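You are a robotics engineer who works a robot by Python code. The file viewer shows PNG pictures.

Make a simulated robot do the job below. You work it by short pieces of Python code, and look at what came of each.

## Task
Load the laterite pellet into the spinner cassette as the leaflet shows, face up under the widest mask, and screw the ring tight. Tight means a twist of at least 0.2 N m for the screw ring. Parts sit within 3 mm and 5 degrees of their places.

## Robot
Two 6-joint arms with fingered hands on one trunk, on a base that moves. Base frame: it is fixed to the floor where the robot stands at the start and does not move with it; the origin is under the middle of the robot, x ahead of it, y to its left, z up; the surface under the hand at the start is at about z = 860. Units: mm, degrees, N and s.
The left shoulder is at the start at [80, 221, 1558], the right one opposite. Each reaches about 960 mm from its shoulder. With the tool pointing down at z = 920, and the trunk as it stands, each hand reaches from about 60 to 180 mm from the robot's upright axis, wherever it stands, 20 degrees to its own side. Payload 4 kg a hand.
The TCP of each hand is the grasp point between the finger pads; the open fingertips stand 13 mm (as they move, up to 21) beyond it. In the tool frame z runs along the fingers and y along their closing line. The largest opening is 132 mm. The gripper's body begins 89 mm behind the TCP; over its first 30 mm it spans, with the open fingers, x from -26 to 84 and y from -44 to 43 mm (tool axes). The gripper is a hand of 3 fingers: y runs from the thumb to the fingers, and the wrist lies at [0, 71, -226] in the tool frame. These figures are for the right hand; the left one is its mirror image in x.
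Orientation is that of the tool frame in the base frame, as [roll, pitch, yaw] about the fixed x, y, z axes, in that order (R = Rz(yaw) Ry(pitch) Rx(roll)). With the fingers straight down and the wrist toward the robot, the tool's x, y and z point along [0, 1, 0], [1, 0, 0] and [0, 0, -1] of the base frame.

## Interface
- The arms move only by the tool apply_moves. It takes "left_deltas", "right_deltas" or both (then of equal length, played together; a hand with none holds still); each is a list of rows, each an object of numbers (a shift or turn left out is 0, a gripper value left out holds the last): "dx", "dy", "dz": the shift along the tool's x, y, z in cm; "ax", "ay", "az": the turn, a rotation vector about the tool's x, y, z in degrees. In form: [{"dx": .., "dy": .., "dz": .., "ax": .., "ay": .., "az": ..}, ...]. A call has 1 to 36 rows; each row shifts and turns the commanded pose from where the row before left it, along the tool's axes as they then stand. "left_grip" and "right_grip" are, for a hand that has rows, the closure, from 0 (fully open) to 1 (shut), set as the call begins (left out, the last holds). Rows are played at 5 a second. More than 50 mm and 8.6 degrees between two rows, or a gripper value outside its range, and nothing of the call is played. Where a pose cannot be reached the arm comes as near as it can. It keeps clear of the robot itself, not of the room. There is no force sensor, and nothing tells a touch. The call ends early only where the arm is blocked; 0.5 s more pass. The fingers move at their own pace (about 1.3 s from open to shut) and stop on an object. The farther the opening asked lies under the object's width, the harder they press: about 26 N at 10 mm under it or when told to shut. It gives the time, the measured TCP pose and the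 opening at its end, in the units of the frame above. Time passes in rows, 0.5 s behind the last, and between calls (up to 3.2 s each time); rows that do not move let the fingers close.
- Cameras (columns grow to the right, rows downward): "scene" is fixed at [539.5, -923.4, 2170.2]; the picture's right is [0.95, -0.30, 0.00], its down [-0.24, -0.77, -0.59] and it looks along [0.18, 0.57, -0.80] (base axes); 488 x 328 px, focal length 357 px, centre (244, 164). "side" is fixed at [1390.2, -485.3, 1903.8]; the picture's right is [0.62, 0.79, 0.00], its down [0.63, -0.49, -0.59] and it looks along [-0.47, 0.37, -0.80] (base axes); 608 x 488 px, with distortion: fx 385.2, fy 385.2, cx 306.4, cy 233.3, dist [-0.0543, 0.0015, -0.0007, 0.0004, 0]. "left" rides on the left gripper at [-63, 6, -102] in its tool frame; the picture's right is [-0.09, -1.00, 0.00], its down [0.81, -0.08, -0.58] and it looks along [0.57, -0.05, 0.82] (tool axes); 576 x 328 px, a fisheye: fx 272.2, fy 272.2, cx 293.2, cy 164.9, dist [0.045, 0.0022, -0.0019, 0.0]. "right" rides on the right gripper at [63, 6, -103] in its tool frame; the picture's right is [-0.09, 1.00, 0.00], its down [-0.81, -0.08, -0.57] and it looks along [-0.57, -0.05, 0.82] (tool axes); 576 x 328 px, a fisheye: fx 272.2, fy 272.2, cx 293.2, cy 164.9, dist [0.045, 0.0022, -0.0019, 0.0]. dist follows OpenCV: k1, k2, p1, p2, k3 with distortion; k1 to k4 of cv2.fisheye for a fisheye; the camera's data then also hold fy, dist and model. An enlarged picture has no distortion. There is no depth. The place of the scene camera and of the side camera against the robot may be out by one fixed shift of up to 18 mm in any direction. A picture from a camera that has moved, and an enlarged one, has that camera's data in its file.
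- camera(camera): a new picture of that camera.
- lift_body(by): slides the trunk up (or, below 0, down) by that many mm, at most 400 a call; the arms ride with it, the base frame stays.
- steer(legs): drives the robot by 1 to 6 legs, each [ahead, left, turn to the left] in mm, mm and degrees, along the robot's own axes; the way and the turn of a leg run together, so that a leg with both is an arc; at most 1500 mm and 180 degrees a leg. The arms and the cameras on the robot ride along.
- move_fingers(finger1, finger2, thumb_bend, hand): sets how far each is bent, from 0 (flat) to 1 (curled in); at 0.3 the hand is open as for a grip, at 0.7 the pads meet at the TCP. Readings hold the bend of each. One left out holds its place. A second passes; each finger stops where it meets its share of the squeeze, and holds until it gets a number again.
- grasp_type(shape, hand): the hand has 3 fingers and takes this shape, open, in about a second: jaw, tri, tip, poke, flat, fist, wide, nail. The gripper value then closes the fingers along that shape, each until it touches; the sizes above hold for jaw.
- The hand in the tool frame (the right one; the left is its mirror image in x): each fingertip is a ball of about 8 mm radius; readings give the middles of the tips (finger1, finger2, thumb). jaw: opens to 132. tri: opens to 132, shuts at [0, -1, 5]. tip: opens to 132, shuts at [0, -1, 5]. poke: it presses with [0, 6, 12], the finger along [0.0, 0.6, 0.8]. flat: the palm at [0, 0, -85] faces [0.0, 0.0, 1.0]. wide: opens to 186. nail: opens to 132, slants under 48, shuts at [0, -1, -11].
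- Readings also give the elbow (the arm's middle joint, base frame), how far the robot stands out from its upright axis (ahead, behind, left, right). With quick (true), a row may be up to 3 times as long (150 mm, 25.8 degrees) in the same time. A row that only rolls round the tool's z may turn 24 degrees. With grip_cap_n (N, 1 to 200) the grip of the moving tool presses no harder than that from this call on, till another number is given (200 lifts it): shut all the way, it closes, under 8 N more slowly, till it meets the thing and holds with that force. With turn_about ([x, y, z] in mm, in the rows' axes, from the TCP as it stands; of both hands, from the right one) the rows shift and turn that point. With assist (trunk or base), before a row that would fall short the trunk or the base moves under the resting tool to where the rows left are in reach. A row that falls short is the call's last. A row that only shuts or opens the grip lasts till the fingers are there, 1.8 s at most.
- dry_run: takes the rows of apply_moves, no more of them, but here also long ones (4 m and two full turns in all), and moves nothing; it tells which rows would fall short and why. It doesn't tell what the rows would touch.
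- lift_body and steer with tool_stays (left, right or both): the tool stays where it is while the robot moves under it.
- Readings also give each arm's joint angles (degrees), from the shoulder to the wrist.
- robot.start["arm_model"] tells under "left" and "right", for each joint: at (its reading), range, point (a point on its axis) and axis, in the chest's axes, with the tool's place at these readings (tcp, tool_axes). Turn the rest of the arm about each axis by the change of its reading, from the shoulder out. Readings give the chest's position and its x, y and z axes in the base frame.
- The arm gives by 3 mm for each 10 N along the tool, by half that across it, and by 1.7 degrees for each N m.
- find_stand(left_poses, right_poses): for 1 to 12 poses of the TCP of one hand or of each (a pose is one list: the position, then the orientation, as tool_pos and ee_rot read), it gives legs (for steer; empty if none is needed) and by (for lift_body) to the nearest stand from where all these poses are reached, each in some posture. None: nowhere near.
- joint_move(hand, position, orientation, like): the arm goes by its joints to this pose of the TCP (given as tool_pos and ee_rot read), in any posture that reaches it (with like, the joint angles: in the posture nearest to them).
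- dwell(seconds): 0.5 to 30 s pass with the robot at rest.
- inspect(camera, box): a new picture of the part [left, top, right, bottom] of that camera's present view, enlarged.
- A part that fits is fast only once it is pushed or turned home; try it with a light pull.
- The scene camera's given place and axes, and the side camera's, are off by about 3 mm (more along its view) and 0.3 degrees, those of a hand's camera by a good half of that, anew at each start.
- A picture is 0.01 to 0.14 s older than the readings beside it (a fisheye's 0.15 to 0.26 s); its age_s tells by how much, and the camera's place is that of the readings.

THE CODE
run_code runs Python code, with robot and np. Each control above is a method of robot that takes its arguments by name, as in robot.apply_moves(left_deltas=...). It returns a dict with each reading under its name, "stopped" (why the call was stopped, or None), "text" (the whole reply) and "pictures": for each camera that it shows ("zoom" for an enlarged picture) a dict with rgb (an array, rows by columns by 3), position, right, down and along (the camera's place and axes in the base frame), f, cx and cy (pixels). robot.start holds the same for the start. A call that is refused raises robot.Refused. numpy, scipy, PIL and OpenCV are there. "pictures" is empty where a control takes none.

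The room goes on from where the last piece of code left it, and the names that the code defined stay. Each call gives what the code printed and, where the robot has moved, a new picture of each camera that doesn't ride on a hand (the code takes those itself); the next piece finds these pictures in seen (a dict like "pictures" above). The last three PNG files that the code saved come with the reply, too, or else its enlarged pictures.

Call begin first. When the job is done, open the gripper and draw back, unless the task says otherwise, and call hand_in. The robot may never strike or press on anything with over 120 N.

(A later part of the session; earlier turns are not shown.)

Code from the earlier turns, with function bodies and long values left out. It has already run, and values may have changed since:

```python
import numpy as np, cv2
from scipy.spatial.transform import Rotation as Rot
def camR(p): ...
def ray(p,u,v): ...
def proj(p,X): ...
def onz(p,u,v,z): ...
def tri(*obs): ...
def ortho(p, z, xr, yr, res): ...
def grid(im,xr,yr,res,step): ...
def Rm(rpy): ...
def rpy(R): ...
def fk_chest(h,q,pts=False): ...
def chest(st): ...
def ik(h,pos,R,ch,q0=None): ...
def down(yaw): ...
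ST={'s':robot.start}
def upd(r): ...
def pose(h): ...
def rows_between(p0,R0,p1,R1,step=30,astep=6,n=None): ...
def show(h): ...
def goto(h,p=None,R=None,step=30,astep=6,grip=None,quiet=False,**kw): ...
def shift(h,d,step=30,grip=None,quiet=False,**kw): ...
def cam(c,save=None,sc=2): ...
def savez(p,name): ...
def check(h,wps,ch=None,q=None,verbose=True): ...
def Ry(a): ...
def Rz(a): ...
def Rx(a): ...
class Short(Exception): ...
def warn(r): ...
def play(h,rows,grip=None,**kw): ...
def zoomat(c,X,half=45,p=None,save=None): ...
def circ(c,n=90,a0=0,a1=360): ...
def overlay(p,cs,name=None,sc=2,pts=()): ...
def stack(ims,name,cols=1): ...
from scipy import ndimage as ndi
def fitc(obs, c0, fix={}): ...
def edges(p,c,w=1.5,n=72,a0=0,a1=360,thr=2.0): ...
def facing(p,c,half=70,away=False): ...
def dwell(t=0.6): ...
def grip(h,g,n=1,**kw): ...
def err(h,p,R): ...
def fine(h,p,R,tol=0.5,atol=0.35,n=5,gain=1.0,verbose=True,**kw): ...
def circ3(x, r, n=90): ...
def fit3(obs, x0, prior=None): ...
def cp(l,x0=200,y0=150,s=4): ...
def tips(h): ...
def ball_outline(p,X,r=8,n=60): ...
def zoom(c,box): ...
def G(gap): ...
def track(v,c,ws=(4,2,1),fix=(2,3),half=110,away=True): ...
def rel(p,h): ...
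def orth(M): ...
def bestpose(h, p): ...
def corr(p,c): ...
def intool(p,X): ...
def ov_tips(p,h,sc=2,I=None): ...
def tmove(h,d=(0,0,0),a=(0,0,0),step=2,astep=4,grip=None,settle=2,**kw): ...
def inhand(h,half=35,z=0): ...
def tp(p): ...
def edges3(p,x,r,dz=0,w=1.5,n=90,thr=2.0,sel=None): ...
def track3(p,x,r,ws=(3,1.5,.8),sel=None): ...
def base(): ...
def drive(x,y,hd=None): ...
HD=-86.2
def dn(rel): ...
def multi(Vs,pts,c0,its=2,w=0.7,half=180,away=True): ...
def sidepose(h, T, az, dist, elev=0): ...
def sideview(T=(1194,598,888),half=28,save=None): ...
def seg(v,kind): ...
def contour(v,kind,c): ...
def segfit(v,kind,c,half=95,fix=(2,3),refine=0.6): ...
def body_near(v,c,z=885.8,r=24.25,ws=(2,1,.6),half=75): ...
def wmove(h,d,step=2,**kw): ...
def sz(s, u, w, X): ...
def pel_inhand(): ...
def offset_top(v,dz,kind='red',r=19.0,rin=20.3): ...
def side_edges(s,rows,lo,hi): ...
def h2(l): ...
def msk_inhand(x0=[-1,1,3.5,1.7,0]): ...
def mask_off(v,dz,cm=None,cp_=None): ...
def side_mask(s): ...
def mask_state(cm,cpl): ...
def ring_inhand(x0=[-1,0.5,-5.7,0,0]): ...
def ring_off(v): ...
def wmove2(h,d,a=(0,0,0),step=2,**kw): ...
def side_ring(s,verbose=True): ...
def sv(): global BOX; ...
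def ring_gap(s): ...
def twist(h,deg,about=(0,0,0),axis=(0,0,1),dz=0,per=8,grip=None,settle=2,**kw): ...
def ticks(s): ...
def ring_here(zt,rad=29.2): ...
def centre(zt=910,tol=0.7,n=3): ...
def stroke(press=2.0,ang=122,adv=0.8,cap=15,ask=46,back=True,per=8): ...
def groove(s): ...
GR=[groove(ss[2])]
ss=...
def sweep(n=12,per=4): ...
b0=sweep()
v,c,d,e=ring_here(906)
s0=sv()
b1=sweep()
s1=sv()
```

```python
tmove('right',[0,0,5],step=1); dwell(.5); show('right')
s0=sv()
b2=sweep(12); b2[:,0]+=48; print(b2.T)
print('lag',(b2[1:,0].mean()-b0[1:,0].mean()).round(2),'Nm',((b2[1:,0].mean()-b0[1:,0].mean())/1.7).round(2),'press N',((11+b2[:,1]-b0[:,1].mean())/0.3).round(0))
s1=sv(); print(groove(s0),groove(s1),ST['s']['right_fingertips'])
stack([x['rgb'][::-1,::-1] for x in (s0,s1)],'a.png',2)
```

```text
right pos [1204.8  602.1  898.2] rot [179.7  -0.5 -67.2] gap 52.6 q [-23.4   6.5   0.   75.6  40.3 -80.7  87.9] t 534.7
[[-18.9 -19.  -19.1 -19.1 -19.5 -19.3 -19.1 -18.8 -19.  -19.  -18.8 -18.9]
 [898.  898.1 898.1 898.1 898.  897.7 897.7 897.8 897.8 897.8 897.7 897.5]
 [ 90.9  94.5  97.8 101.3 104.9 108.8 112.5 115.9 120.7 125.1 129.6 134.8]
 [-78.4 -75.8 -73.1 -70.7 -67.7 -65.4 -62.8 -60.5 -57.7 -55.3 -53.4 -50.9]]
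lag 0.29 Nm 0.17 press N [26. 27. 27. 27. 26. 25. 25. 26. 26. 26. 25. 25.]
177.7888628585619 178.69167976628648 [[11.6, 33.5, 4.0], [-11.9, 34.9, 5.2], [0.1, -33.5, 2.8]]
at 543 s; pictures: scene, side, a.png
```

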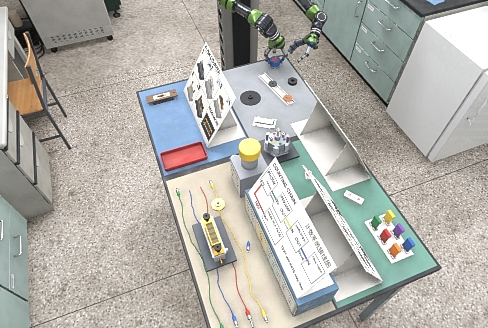

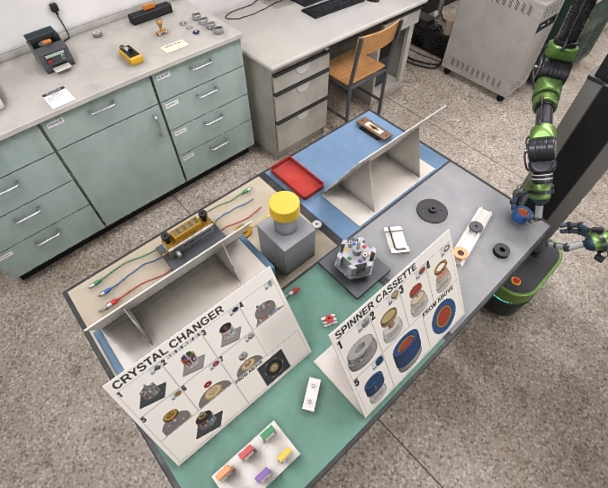

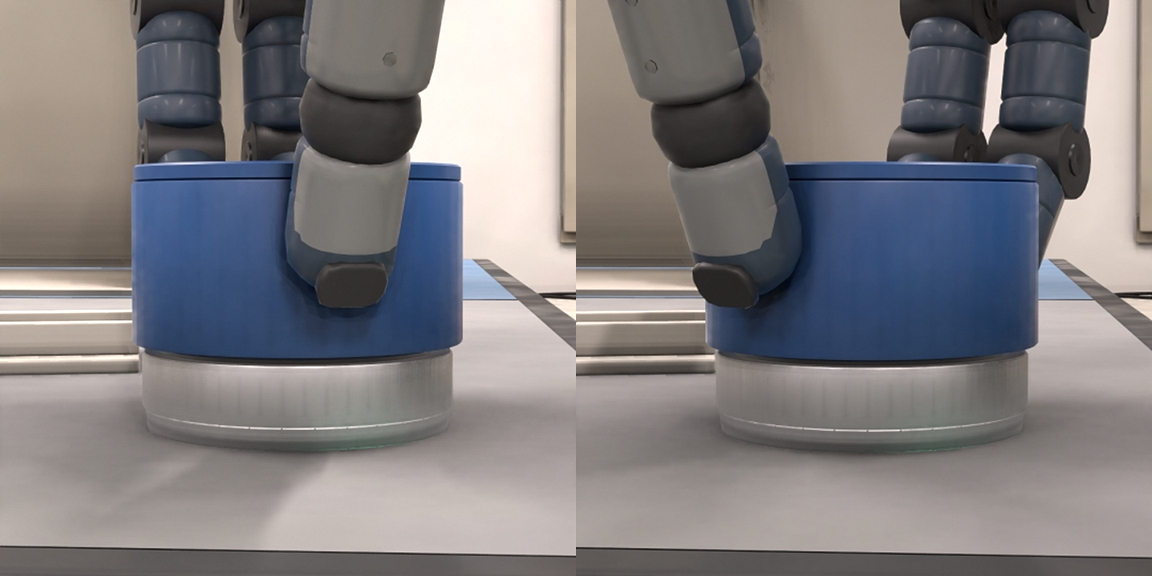

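```python
tmove('right',[0,0,-8],step=1); dwell(.5); show('right')
grip('right',G(78)); tmove('right',[0,0,-3],step=1); dwell(.5)
s2=sv(); print(groove(s2))
twist('right',-56,about=(0,0.5,0),per=8); twist('right',8,about=(0,0.5,0),per=4)
b3=sweep(12); b3[:,0]+=48; print(b3.T)
print('lag',(b2[1:,0]-b3[1:,0]).mean().round(2),'Nm',((b2[1:,0]-b3[1:,0]).mean()/1.7).round(2),'joint7 lag',(b3[:,2]-b2[:,2]).round(1),(b0[:,2]-b1[:,2]).round(1))
stack([s2['rgb'][::-1,::-1]],'a.png')
```

```text
right pos [1204.7  602.1  899.3] rot [-179.8   -0.3 -115. ] gap 53.0 q [-27.8  -1.7   0.   85.2  26.7 -51.3 135.7] t 545.7
right gap 78.1 bend [0.46, 0.47, 0.46] tips [[12.1, 47.2, 5.4], [-11.5, 46.8, 4.7], [-0.3, -48.7, 4.5]]
176.22216748056638
[[-19.2 -19.3 -19.5 -19.4 -19.3 -19.6 -19.1 -19.3 -19.3 -19.2 -19.4 -19.3]
 [899.4 899.5 900.3 901.3 901.3 901.1 900.4 901.6 900.7 901.1 900.6 899.7]
 [ 91.8  94.8  98.2 101.9 105.6 109.6 112.9 116.9 121.5 126.2 130.7 135.9]
 [-78.9 -76.4 -73.7 -71.  -68.7 -66.  -63.7 -61.2 -58.6 -56.3 -53.7 -51.5]]
lag 0.28 Nm 0.17 joint7 lag [0.9 0.3 0.4 0.6 0.7 0.8 0.4 1.  0.8 1.1 1.1 1.1] [0.6 0.8 0.9 0.7 0.6 0.6 1.1 0.5 0.6 1.  0.7 0.9]
at 561 s; pictures: scene, side, a.png
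```

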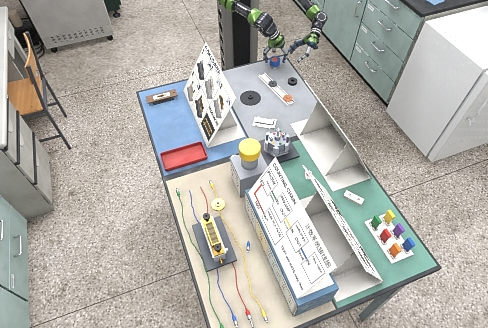

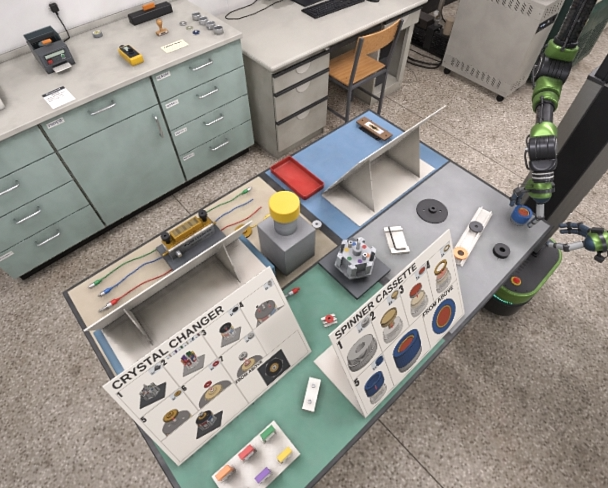

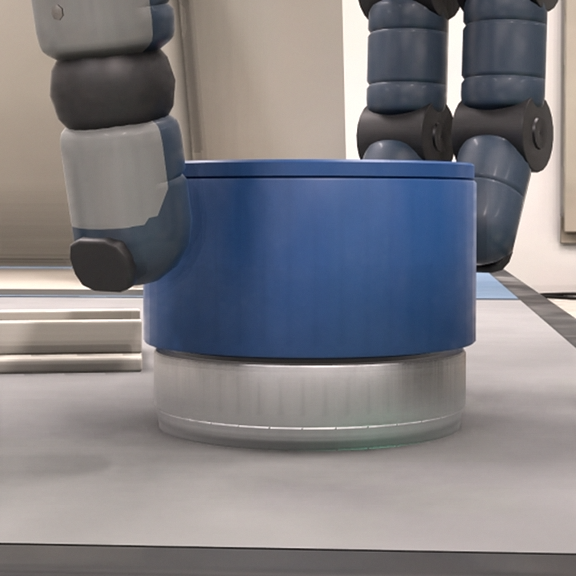

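```python
ch=chest(ST['s']); fw=Rz(HD)@[1,0,0]; lf=Rz(HD)@[0,1,0]; up=np.array([0,0,1.])
def Rface(zdir,roll):
    # roll 0: tool y up; 90: y toward the robot; 180: y down
    y=np.cos(np.radians(roll))*up-np.sin(np.radians(roll))*fw; return np.stack([np.cross(y,zdir),y,zdir],1)
Q=np.array([1195,580,1060.])
for h,zd in (('right',lf),('left',-lf)):
    for roll in range(-30,241,30):
        best=None
        for q0 in (ST['s'][h+'_joint angles'],[0,0,0,90,60,-60,100],[0,0,0,90,-60,-60,-100],[0,0,0,90,100,-60,0],[0,0,0,90,-100,-60,0]):
            q,e=ik(h,Q,Rface(zd,roll),ch,q0)
            if e<1: best=q; break
        print(h,roll,None if best is None else best.round(0))
```

```text
right -30 [   1.    7.    0.   74.   52. -104.  -74.]
right 0 [  1.   1.   0.  83.  50. -87. -95.]
right 30 [   1.   -4.    0.   87.   56.  -68. -121.]
right 60 [   1.   -7.    0.   85.   75.  -54. -157.]
right 90 [  1.  -6.   0.  78. 104. -53. 158.]
right 120 [  1.  -2.   0.  67. 124. -69. 119.]
right 150 [  1.   5.   0.  54. 129. -91.  90.]
right 180 [   1.   14.    0.   39.  124. -113.   61.]
right 210 None
right 240 None
left -30 [   0.    7.    0.   74.   52. -104.  -73.]
left 0 [  0.   1.   0.  83.  50. -87. -95.]
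left 30 [   0.   -4.    0.   87.   56.  -68. -120.]
left 60 [   0.   -7.    0.   86.   75.  -53. -156.]
left 90 [  0.  -6.   0.  79. 104. -53. 158.]
left 120 [  0.  -2.   0.  68. 124. -68. 119.]
left 150 [  0.   5.   0.  54. 130. -91.  90.]
left 180 [   0.   14.    0.   39.  124. -113.   61.]
left 210 None
left 240 None
at 561 s; pictures: none, as the robot has not moved
```

```python
RL=Rface(-lf,130); RR=Rface(lf,160)
check('left',[([1380,620,960],pose('left')[1]),(Q+lf*190,RL),(Q+lf*35,RL)])
check('right',[([1200,600,1000],down(-112)),(Q,RR),(Q,Rface(lf,100))])
d=centre(906,tol=0.5,n=4); print('ring in tool',d)
grip('right',G(42),grip_cap_n=22); dwell()
print(ring_inhand([-1.2,0.5,-5.7,0,0]))
wmove('right',[0,0,12],step=2); dwell(); print(ring_inhand([-1.2,0.5,-5.7,0,0]))
dwell(4); print(ring_inhand([-1.2,0.5,-5.7,0,0]),ST['s']['right_fingertips'])
s=sideview((1204,602,895),36,'a.png')
```

```text
left [1380.  620.  960.] q [ 28.  -9.   0.  86.  69. -66. 147.] maxerr 0.0
left [1384.58  592.59 1060.  ] q [  31.    9.    0.   52.  112. -100.  120.] maxerr 0.0
left [1229.92  582.32 1060.  ] q [  7.   0.   0.  63. 124. -80. 112.] maxerr 0.0
right [1200.  600. 1000.] q [-26.  -2.   0. 102.  25. -69. 139.] maxerr 0.0
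right [1195.  580. 1060.] q [  1.   8.   0.  49. 129. -99.  81.] maxerr 0.0
right [1195.  580. 1060.] q [  1.  -5.   0.  75. 112. -57. 144.] maxerr 0.0
ring in tool [-1.75  0.51 -5.5 ]
right gap 52.4 bend [0.55, 0.54, 0.54] tips [[11.6, 33.1, 5.4], [-11.8, 35.0, 4.7], [-0.2, -33.6, 3.2]]
(array([-0.53,  0.7 , -6.61, -0.04, -0.95]), 0.1267936560828978)
(array([-0.62,  0.71, -6.32, -0.06, -0.82]), 0.13475530594670584)
(array([-0.65,  0.73, -6.29, -0.  , -0.83]), 0.13315347401665353) [[11.6, 33.1, 5.4], [-11.8, 35.0, 4.7], [-0.2, -33.6, 3.2]]
at 574 s; pictures: scene, side, a.png
```

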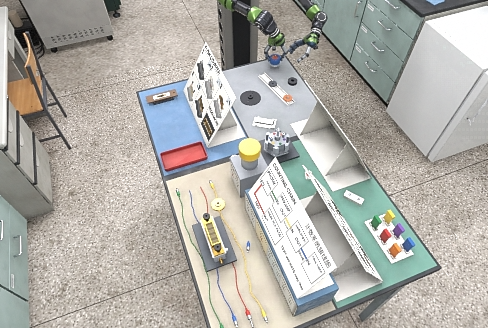

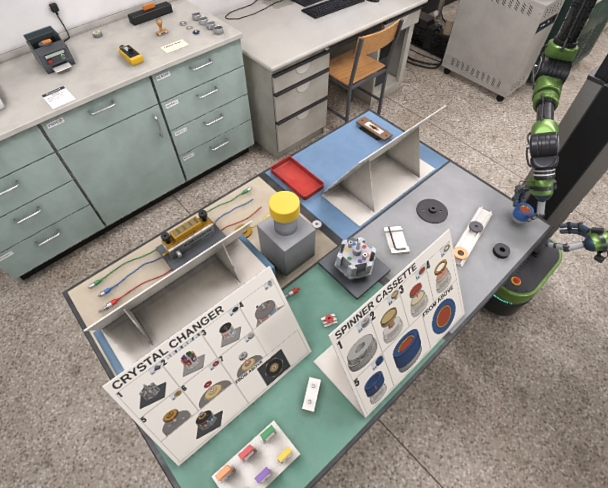

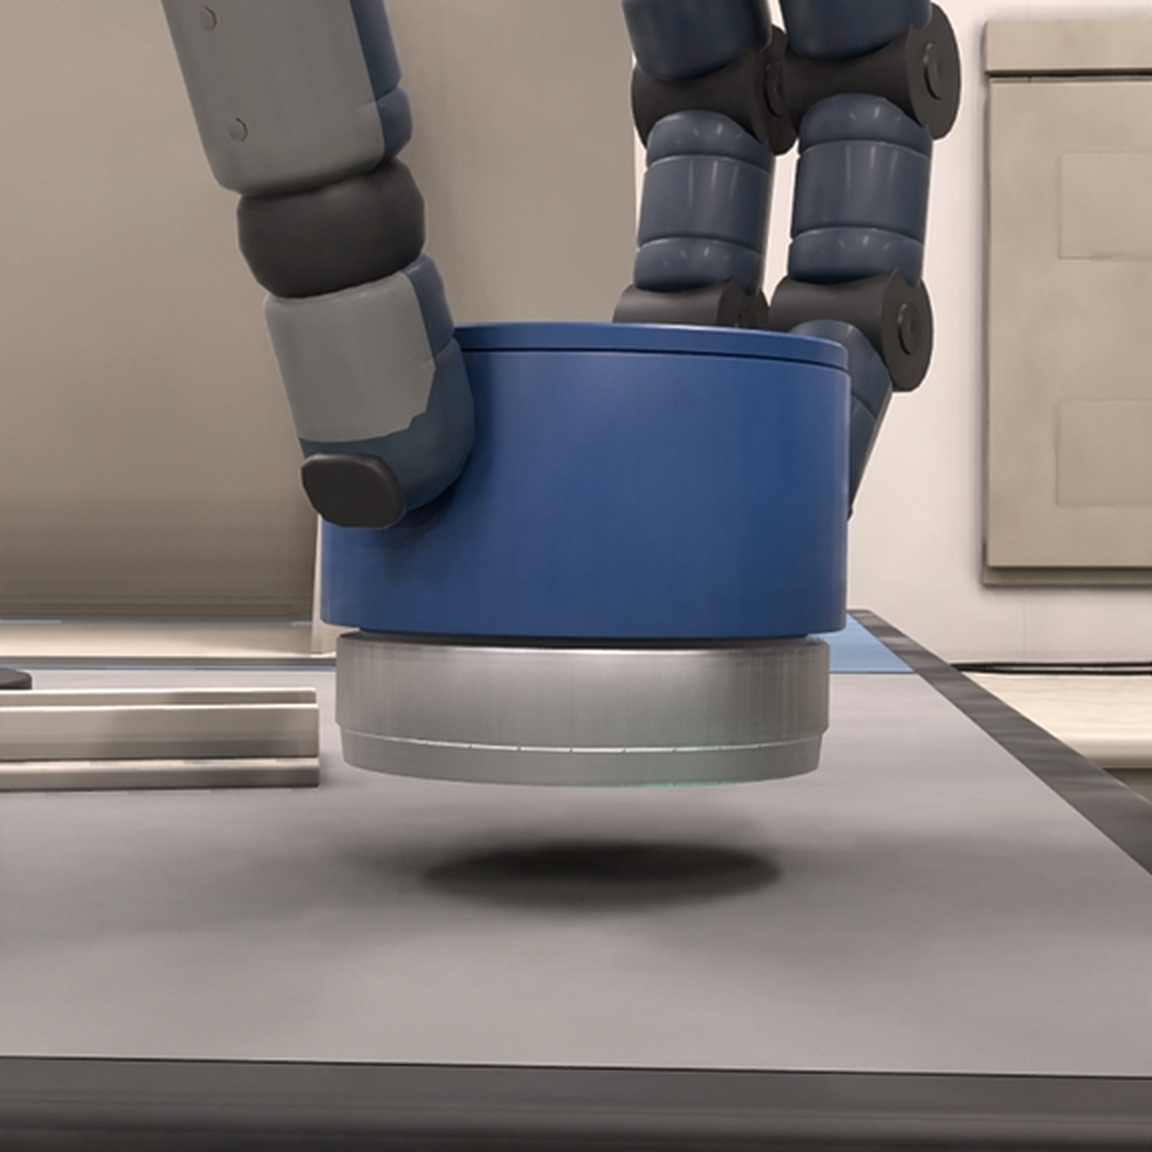

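```python
goto('left',[1380,620,960],step=20)
goto('left',Q+lf*190,RL,step=15,astep=5)
goto('right',[1200,595,990],down(-112),step=10,astep=3)
R0=pose('right')[1]; Rh=R0@Rot.from_rotvec(Rot.from_matrix(R0.T@RR).as_rotvec()*0.5).as_matrix()
goto('right',[1197,588,1025],Rh,step=8,astep=3); dwell()
print(ring_inhand([-0.6,0.7,-6.3,0,0]),ST['s']['right_fingertips'])
savez(inhand('right',45),'a.png')
```

```text
left pos [1378.9  621.   959.8] rot [-172.8  -52.9  178.8] gap 84.7 q [ 28.3  -9.4   0.   87.3  68.6 -66.7 147.6] t 575.4
left pos [1385.8  591.3 1060.4] rot [-90.  -49.9  93.8] gap 84.7 q [  30.9    9.1    0.    52.4  112.5 -100.   120.1] t 578.2
right pos [1199.4  596.2  990.7] rot [ 179.9   -0.2 -112.3] gap 52.4 q [-26.2  -2.2   0.  101.2  25.  -67.5 139.1] t 580.3
right pos [1195.7  587.4 1024.2] rot [-137.2   15.2 -103.6] gap 52.2 q [ -2.8  -5.8   0.   92.   83.9 -71.2 103.6] t 584.2
(array([-1.19,  0.34, -6.07, -0.6 ,  0.72]), 0.14489721561513577) [[11.6, 33.1, 5.4], [-11.7, 34.5, 5.0], [0.9, -33.6, 4.5]]
at 585 s; pictures: scene, side, a.png
```

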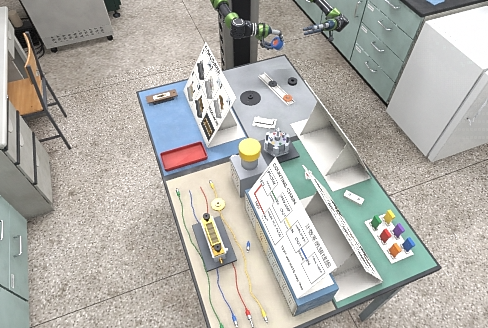

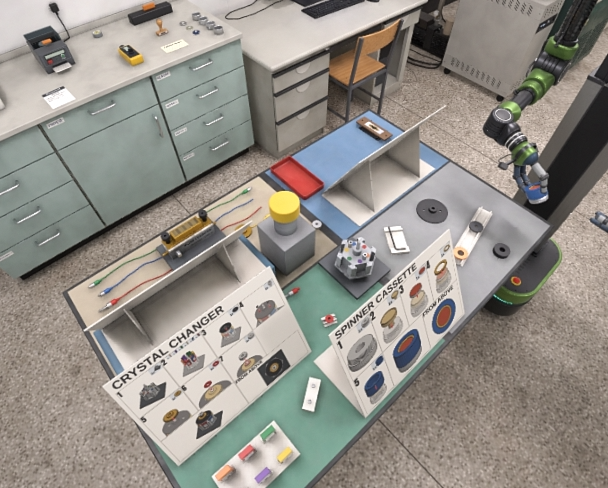

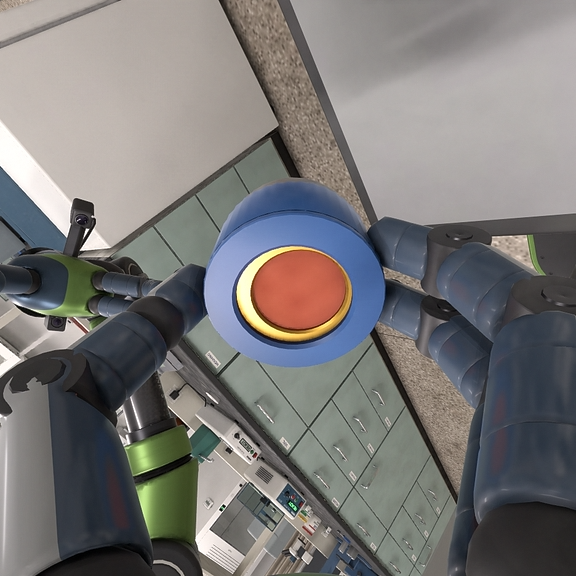

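```python
show('right'); show('left')
print(Q, lf, HD)
print(RR, RL)
import inspect as _i
print(ST['s'].keys())
print(ST['s']['text'])
```

```text
right pos [1195.8  587.6 1024.2] rot [-137.4   15.3 -103.7] gap 52.2 q [ -2.9  -5.8   0.   92.   83.8 -71.2 103.7] t 584.8
left pos [1385.8  591.3 1060.6] rot [-90.1 -50.   93.9] gap 84.7 q [ 31.    9.    0.   52.6 112.5 -99.9 120.3] t 584.8
[1195.  580. 1060.] [1.   0.07 0.  ] -86.2
[[ 0.06 -0.02  1.  ]
 [-0.94  0.34  0.07]
 [-0.34 -0.94  0.  ]] [[-0.04 -0.05 -1.  ]
 [ 0.64  0.76 -0.07]
 [ 0.77 -0.64 -0.  ]]
dict_keys(['stopped', 'text', 'time', 'left_tool_pos', 'left_ee_rot', 'left_finger_gap', 'left_shape', 'left_bend', 'left_fingertips', 'left_joint angles', 'left_elbow', 'right_tool_pos', 'right_ee_rot', 'right_finger_gap', 'right_shape', 'right_bend', 'right_fingertips', 'right_joint angles', 'right_elbow', 'trunk travel left (down, up)', 'robot x, y, heading', 'stands out', 'chest position', 'chest axes', 'pictures'])
time: 584.8
left_tool_pos: [1385.8, 591.3, 1060.6]
left_ee_rot: [-90.1, -50.0, 93.9]
left_finger_gap: 84.7
left_shape: jaw
left_bend: [0.44, 0.44, 0.44]
left_fingertips: [[-11.8, 51.1, 4.9], [11.4, 51.2, 4.4], [-0.1, -52.4, 3.9]]
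left_joint angles: [31.0, 9.0, 0.0, 52.6, 112.5, -99.9, 120.3]
left_elbow: [1449.5, 892.5, 1213.6]
right_tool_pos: [1195.8, 587.6, 1024.2]
right_ee_rot: [-137.4, 15.3, -103.7]
right_finger_gap: 52.2
right_shape: jaw
right_bend: [0.55, 0.54, 0.54]
right_fingertips: [[11.6, 33.1, 5.4], [-11.7, 34.5, 5.0], [0.9, -33.6, 4.5]]
right_joint angles: [-2.9, -5.8, 0.0, 92.0, 83.8, -71.2, 103.7]
right_elbow: [952.5, 943.7, 1199.3]
trunk travel left (down, up): [-831.0, 9.0]
robot x, y, heading: [1163.7, 1035.0, -86.2]
stands out: [533.0, 290.0, 480.0, 295.0]
chest position: [1165.3, 1034.4, 1576.7]
chest axes: [[0.0662, -0.9978, -0.002], [0.9978, 0.0662, -0.0005], [0.0006, -0.0019, 1.0]]
at 585 s; pictures: none, as the robot has not moved
```

```python
goto('right',Q,RR,step=8,astep=3)
dwell(0.5)
show('right'); show('left')
print(ring_inhand())
pl=cam('left','L.png'); pr=cam('right','R.png')
```

```text
right pos [1196.5  578.2 1060.1] rot [-90.2  19.9 -86.3] gap 51.7 q [  0.9   7.3   0.   50.6 128.8 -98.4  80.8] t 588.5
right pos [1196.4  578.4 1060.1] rot [-89.9  19.7 -86.2] gap 51.7 q [  0.9   7.5   0.   50.  129.  -98.9  80.5] t 589.0
left pos [1385.7  591.3 1060.5] rot [-90.1 -50.   93.9] gap 84.7 q [ 31.    8.9   0.   52.7 112.5 -99.9 120.3] t 589.0
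(array([-0.39,  0.35, -6.18, -1.  , -1.06]), 0.14394320321406487)
at 589 s; pictures: scene, side, L.png, R.png
```

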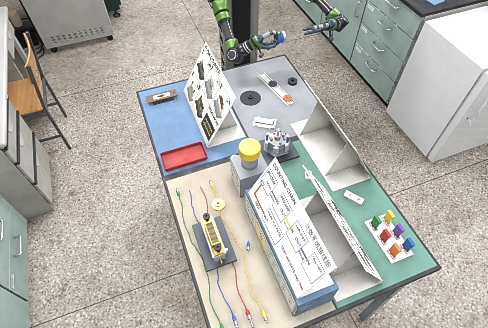

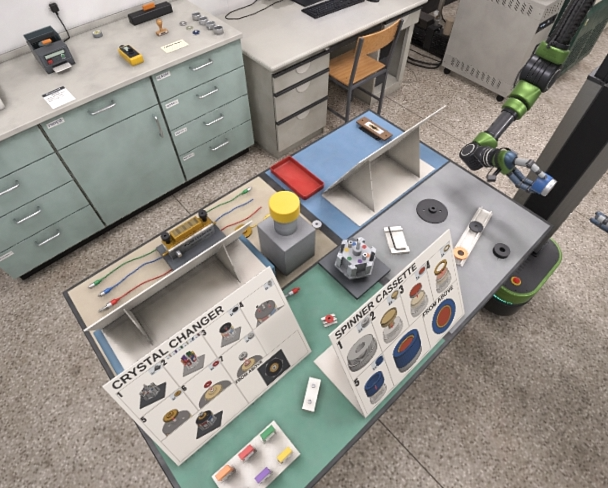

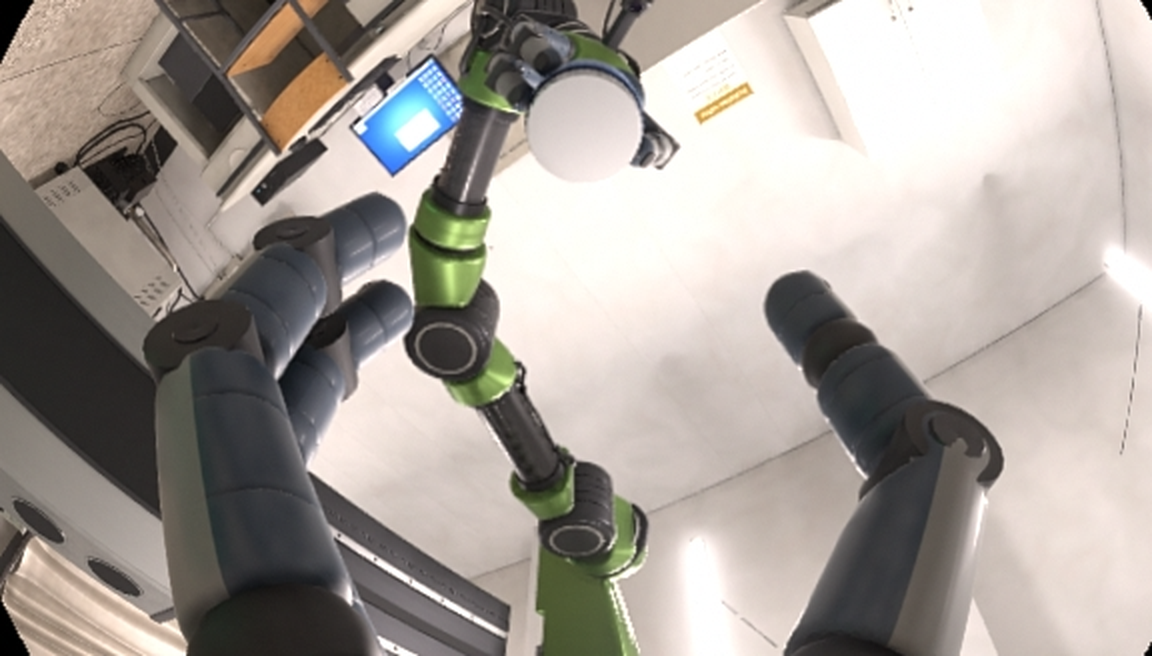

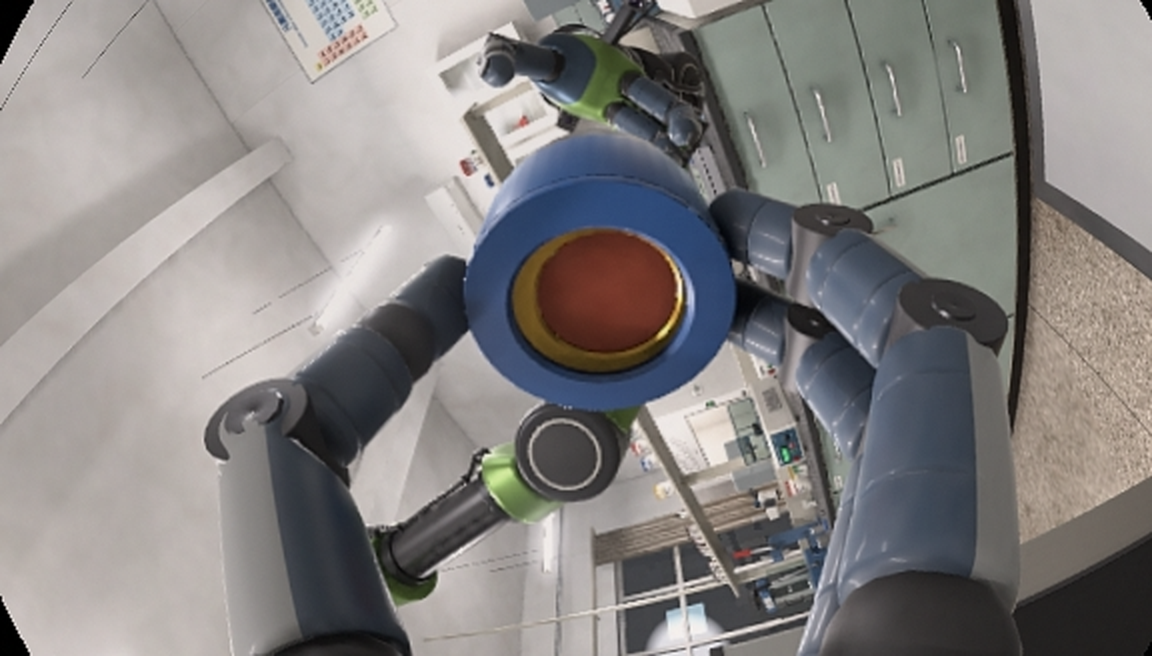

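```python
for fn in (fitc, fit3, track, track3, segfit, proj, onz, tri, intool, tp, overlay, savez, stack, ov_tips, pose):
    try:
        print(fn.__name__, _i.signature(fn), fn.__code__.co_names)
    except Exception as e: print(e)
goto('left',Q+lf*85,RL,step=12,astep=3)
dwell(0.5)
show('left'); show('right')
pl=cam('left','L.png')
z=zoomat('left',Q+lf*40,half=55,save='Lz.png')
print({k:(v if k!='rgb' else v.shape) for k,v in z.items()})
```

```text
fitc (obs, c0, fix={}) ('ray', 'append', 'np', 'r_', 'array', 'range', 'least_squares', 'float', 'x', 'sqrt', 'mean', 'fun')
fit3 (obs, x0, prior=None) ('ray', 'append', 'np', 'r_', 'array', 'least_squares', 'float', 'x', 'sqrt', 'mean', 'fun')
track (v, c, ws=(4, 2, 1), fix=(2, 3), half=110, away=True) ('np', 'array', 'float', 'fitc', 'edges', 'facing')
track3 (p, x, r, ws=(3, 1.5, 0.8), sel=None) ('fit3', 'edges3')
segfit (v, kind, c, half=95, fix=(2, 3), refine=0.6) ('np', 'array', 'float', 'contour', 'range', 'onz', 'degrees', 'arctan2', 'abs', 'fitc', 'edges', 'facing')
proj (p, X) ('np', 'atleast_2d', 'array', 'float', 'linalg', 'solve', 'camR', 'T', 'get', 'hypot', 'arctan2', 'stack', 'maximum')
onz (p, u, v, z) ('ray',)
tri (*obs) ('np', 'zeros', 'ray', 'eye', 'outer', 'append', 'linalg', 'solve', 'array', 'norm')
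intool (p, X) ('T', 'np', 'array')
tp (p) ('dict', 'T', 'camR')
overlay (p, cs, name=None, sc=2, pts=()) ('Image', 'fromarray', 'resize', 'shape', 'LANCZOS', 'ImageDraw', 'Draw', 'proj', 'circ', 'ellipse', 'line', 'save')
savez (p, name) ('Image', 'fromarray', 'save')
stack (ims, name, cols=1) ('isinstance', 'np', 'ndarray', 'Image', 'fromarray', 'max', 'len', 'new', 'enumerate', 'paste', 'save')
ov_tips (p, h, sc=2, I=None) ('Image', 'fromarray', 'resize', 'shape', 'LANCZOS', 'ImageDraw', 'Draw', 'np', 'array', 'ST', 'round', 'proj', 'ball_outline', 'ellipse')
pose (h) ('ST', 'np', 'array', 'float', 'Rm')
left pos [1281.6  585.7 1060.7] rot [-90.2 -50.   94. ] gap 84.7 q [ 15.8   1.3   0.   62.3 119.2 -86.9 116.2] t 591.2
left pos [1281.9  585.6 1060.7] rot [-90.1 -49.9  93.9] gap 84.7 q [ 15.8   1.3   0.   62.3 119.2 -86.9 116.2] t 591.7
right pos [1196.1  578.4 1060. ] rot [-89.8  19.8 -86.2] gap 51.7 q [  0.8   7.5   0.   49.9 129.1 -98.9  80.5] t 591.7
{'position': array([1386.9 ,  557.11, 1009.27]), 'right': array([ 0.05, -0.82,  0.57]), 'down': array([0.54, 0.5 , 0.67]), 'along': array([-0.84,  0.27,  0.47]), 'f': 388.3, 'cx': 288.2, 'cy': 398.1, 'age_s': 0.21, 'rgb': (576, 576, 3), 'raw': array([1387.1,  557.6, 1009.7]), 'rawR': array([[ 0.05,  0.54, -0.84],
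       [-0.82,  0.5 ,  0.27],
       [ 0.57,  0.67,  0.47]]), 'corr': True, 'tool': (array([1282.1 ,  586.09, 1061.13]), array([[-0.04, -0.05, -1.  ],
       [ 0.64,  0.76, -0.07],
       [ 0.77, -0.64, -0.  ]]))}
at 592 s; pictures: scene, side, L.png, Lz.png
```

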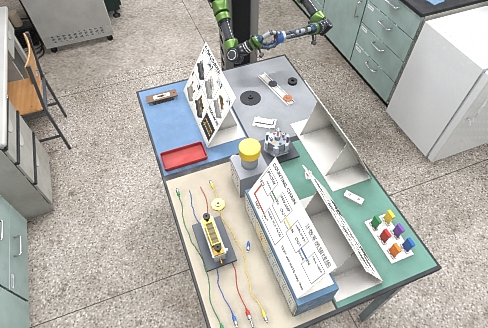

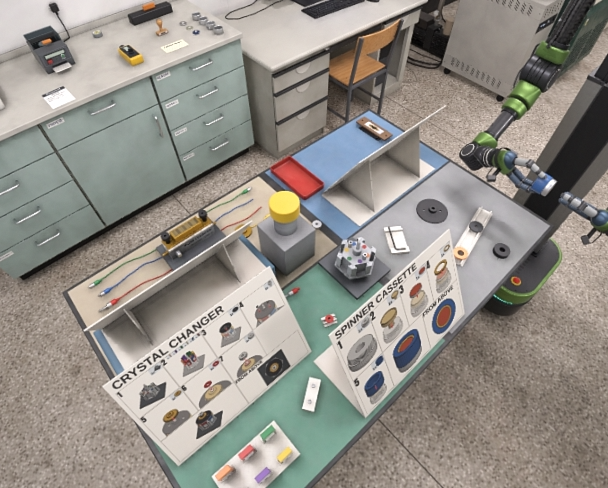

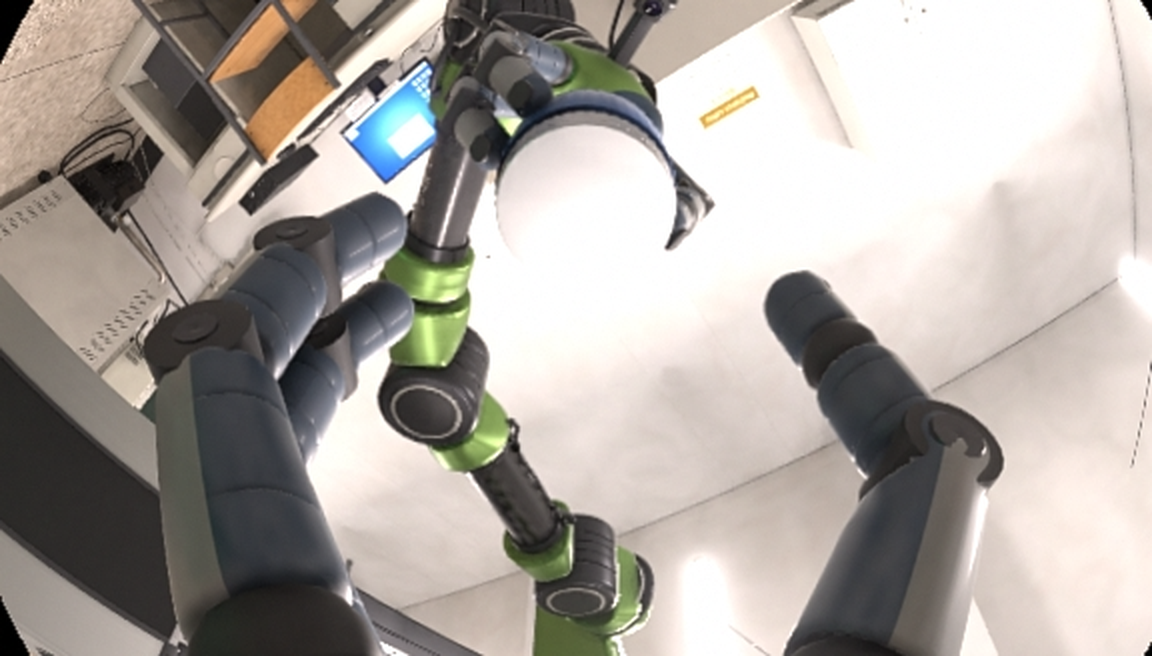

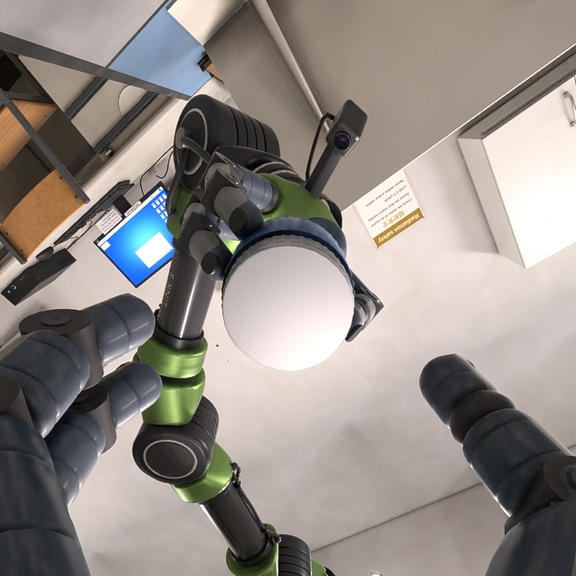

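```python
from scipy.optimize import least_squares
from scipy.ndimage import map_coordinates, gaussian_filter
from PIL import Image, ImageDraw
def circ3(x,r,n=120):
    R=Rx(x[3])@Ry(x[4]); a=np.linspace(0,2*np.pi,n,endpoint=False)
    return np.array(x[:3])+ (R@np.stack([r*np.cos(a),r*np.sin(a),0*a])).T
def base_fit(z,x0,r=27.3,fit_tilt=False,ws=(8,5,3,2)):
    v=tp(z); g=gaussian_filter(z['rgb'].astype(float),(0.8,0.8,0))
    x=np.array(x0,float)
    for w in ws:
        P=proj(v,circ3(x,r)); c=P.mean(0)
        T=np.roll(P,-1,0)-np.roll(P,1,0); N=np.stack([T[:,1],-T[:,0]],1); N/=np.linalg.norm(N,axis=1)[:,None]
        N*=np.sign(((P-c)*N).sum(1))[:,None]
        s=np.arange(-w,w+.01,0.25); E=[];W=[]
        for p,n in zip(P,N):
            q=p+s[:,None]*n
            I=np.stack([map_coordinates(g[...,k],[q[:,1],q[:,0]],order=1) for k in range(3)],1).mean(1)
            d=-np.gradient(I); k=np.argmax(d); E.append(q[k]); W.append(d[k])
        E=np.array(E);W=np.array(W); ok=W>0.6
        def f(y):
            xx=np.r_[y,x[3:]] if not fit_tilt else y
            return ((proj(v,circ3(xx,r))-E)*N).sum(1)[ok]
        res=least_squares(f,x if fit_tilt else x[:3],loss='soft_l1',f_scale=0.5)
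        x=res.x if fit_tilt else np.r_[res.x,x[3:]]
    I=Image.fromarray(z['rgb']).resize((z['rgb'].shape[1]*2,z['rgb'].shape[0]*2),Image.LANCZOS); d=ImageDraw.Draw(I)
    for p in proj(v,circ3(x,r,40)): d.ellipse([2*p[0]-1,2*p[1]-1,2*p[0]+2,2*p[1]+2],fill='red')
    I.save('bf.png')
    return x,np.sqrt(np.mean(res.fun**2)),ok.sum()
pr_,Rr_=pose('right'); pl_,Rl_=pose('left')
Cb=pr_+Rr_@np.array([-0.4,0.35,41]); print('pred in left tool',Rl_.T@(Cb-pl_))
print(base_fit(z,list(Rl_.T@(Cb-pl_))+[0,0]))
print(base_fit(z,list(Rl_.T@(Cb-pl_))+[0,0],fit_tilt=True))
```

```text
pred in left tool [-1.21 -0.33 45.09]
(array([ 1.67,  0.01, 51.81,  0.  ,  0.  ]), np.float64(0.8399855851943272), np.int64(120))
(array([ 1.74,  0.24, 51.93,  3.07,  0.07]), np.float64(0.7022529704910958), np.int64(120))
at 592 s; pictures: bf.png
```

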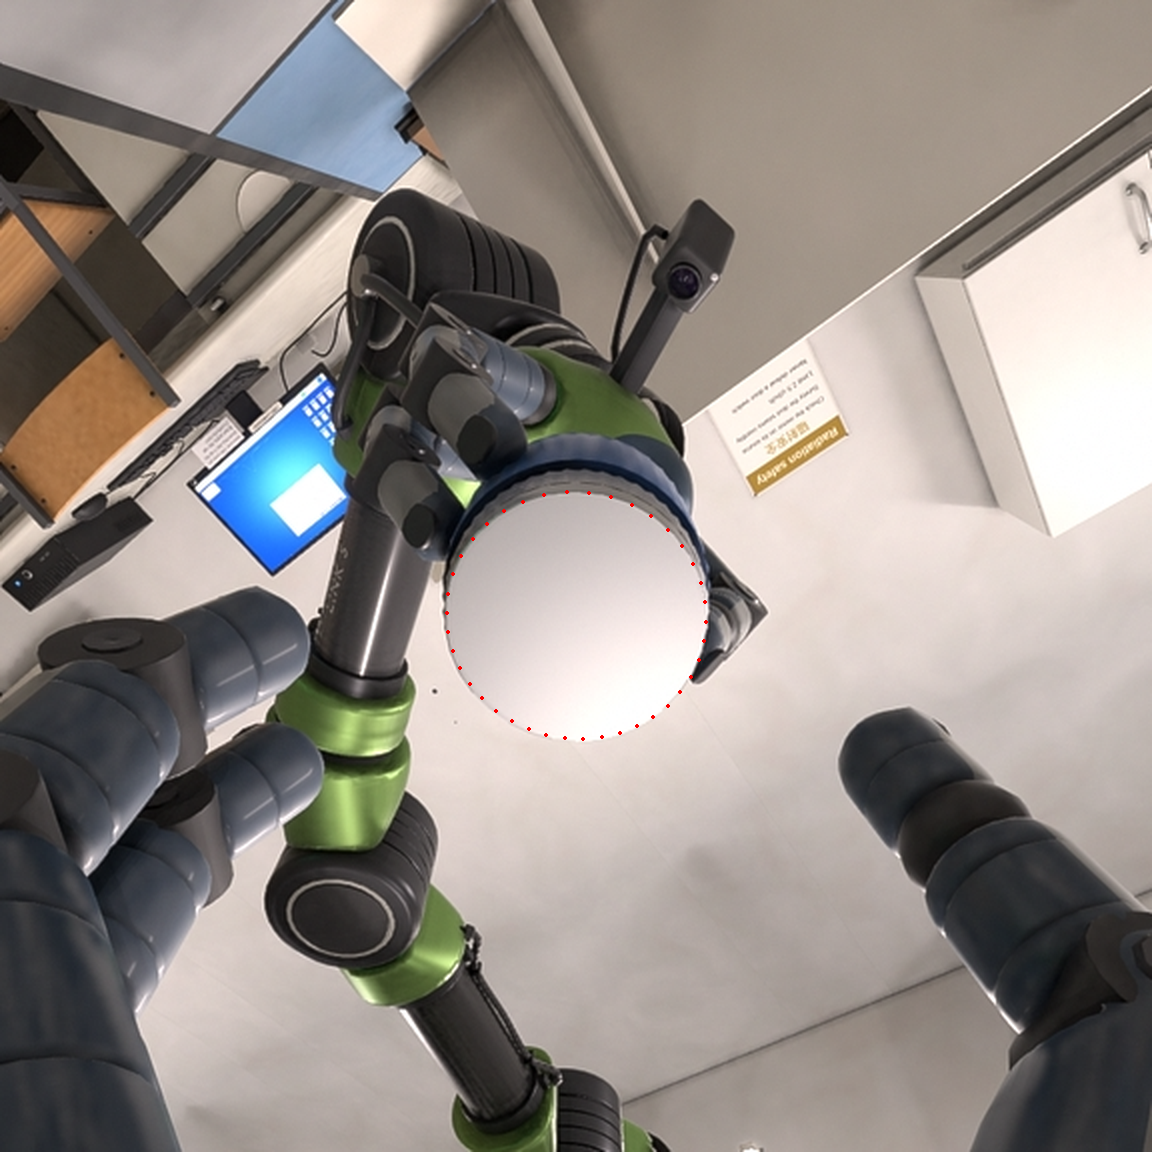

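```python
print(base_fit(z,[-1,0,45,0,0],r=26.1))
grip('left',G(76))
tmove('left',(-1,0.5,30),step=6)
dwell(0.5)
show('left'); show('right')
z=zoomat('left',Q+lf*40,half=55,save='Lz.png')
pr_,Rr_=pose('right'); pl_,Rl_=pose('left')
Cb=pr_+Rr_@np.array([-0.4,0.35,41]); print('pred in left tool',Rl_.T@(Cb-pl_))
print(base_fit(z,list(Rl_.T@(Cb-pl_))+[0,0],r=26.1,fit_tilt=True))
print(base_fit(z,list(Rl_.T@(Cb-pl_))+[0,0],r=26.1))
s=zoomat('side',Q+lf*40,half=45,save='S.png')
```

```text
(array([-1.17,  0.27, 45.02,  0.  ,  0.  ]), np.float64(0.8438776758746515), np.int64(120))
left gap 75.3 bend [0.47, 0.47, 0.47] tips [[-12.2, 46.0, 5.3], [12.1, 46.2, 5.5], [0.3, -46.8, 3.8]]
left pos [1251.2  583.4 1059.8] rot [-90.1 -49.9  93.9] gap 75.8 q [ 10.5   0.1   0.   63.6 121.8 -82.7 113.9] t 594.8
right pos [1196.1  578.4 1060.1] rot [-89.8  19.8 -86.2] gap 51.7 q [  0.8   7.5   0.   49.9 129.1 -98.9  80.5] t 594.8
pred in left tool [-0.37 -0.84 14.31]
(array([-0.81,  0.6 , 14.86,  2.3 ,  1.13]), np.float64(0.5940093380961193), np.int64(120))
(array([-1.16,  0.47, 14.06,  0.  ,  0.  ]), np.float64(0.7758101548116086), np.int64(120))
at 595 s; pictures: scene, side, Lz.png, bf.png, S.png
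```

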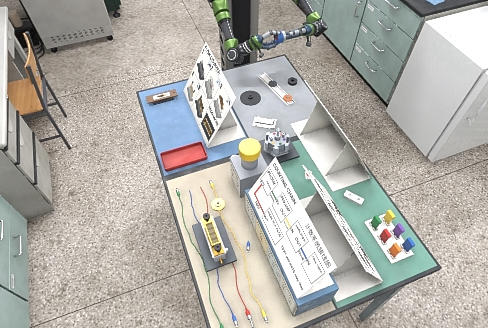

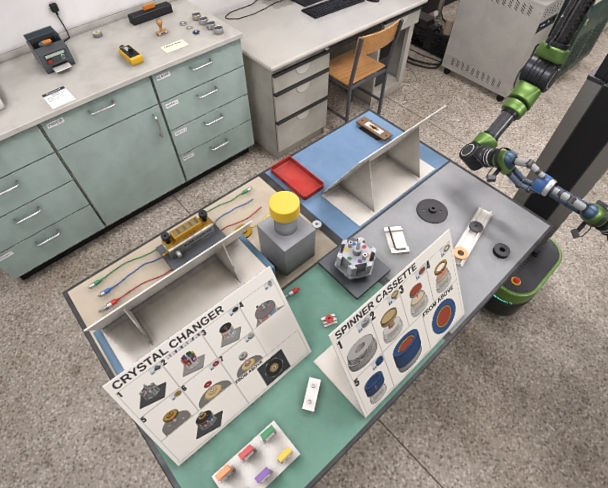

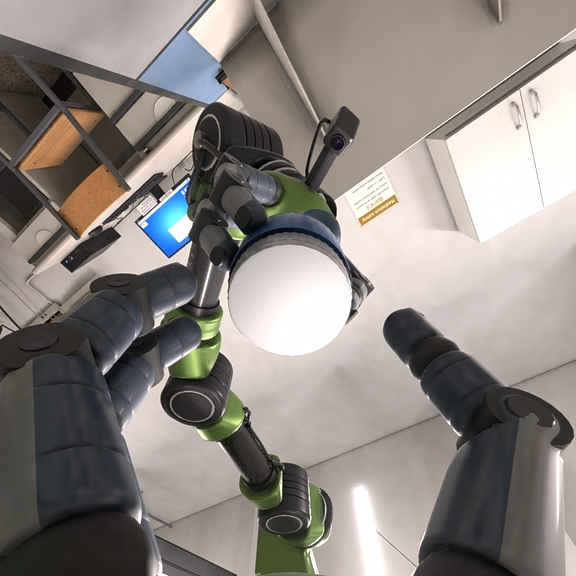

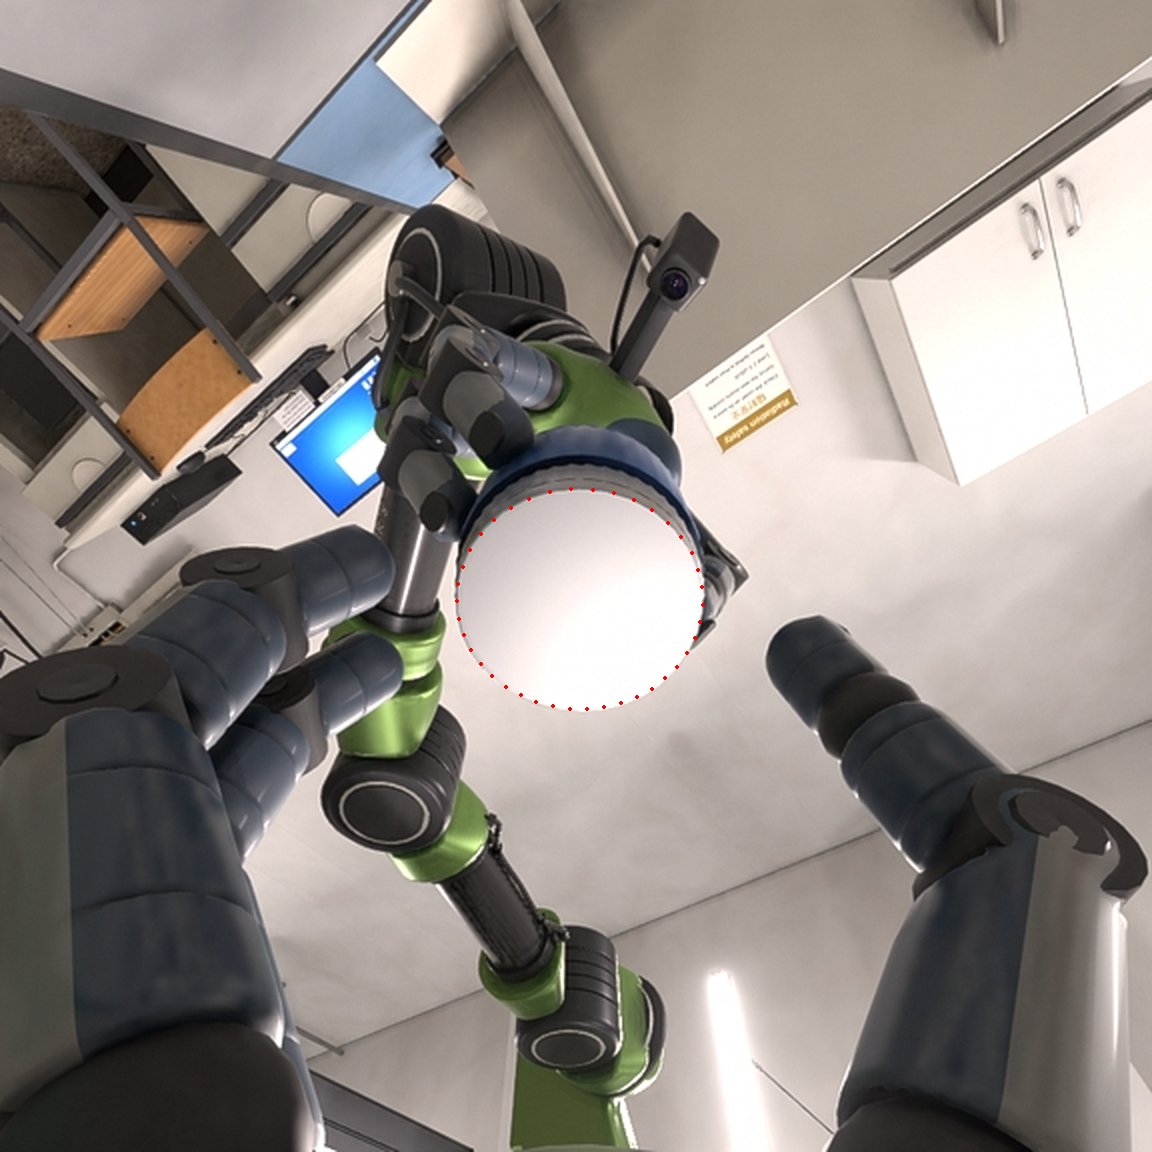

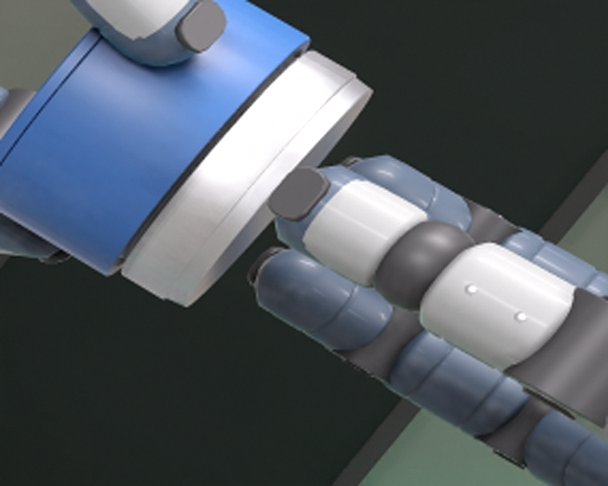

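```python
tmove('left',(-0.7,0.3,16),step=4)
dwell(0.5)
grip('left',G(62))
dwell(0.5)
show('left'); show('right')
z=zoomat('left',Q+lf*40,half=55,save='Lz.png')
pr_,Rr_=pose('right'); pl_,Rl_=pose('left')
Cb=pr_+Rr_@np.array([-0.4,0.35,41]); print('pred in left tool',Rl_.T@(Cb-pl_))
print(base_fit(z,list(Rl_.T@(Cb-pl_))+[0,0],r=26.1,fit_tilt=True))
print(base_fit(z,list(Rl_.T@(Cb-pl_))+[0,0],r=26.1))
s=zoomat('side',Q+lf*25,half=50,save='S.png')
s2=zoomat('scene',Q+lf*25,half=70,save='S2.png')
```

```text
left gap 62.2 bend [0.51, 0.51, 0.51] tips [[-12.3, 39.1, 5.4], [11.6, 38.1, 4.8], [-0.2, -40.2, 4.6]]
left pos [1234.2  582.  1057.8] rot [-90.1 -49.9  93.9] gap 62.5 q [  7.7  -0.1   0.   63.6 123.3 -80.8 112.3] t 598.4
right pos [1196.   578.4 1060. ] rot [-89.8  19.8 -86.2] gap 51.7 q [  0.8   7.5   0.   49.9 129.1 -98.9  80.5] t 598.4
pred in left tool [ 1.24 -1.85 -2.65]
(array([ 0.24, -0.48, -1.31,  1.19,  1.48]), np.float64(0.5501752689814298), np.int64(120))
(array([-0.25, -0.45, -2.29,  0.  ,  0.  ]), np.float64(0.7289735523822644), np.int64(120))
at 598 s; pictures: scene, side, bf.png, S.png, S2.png
```

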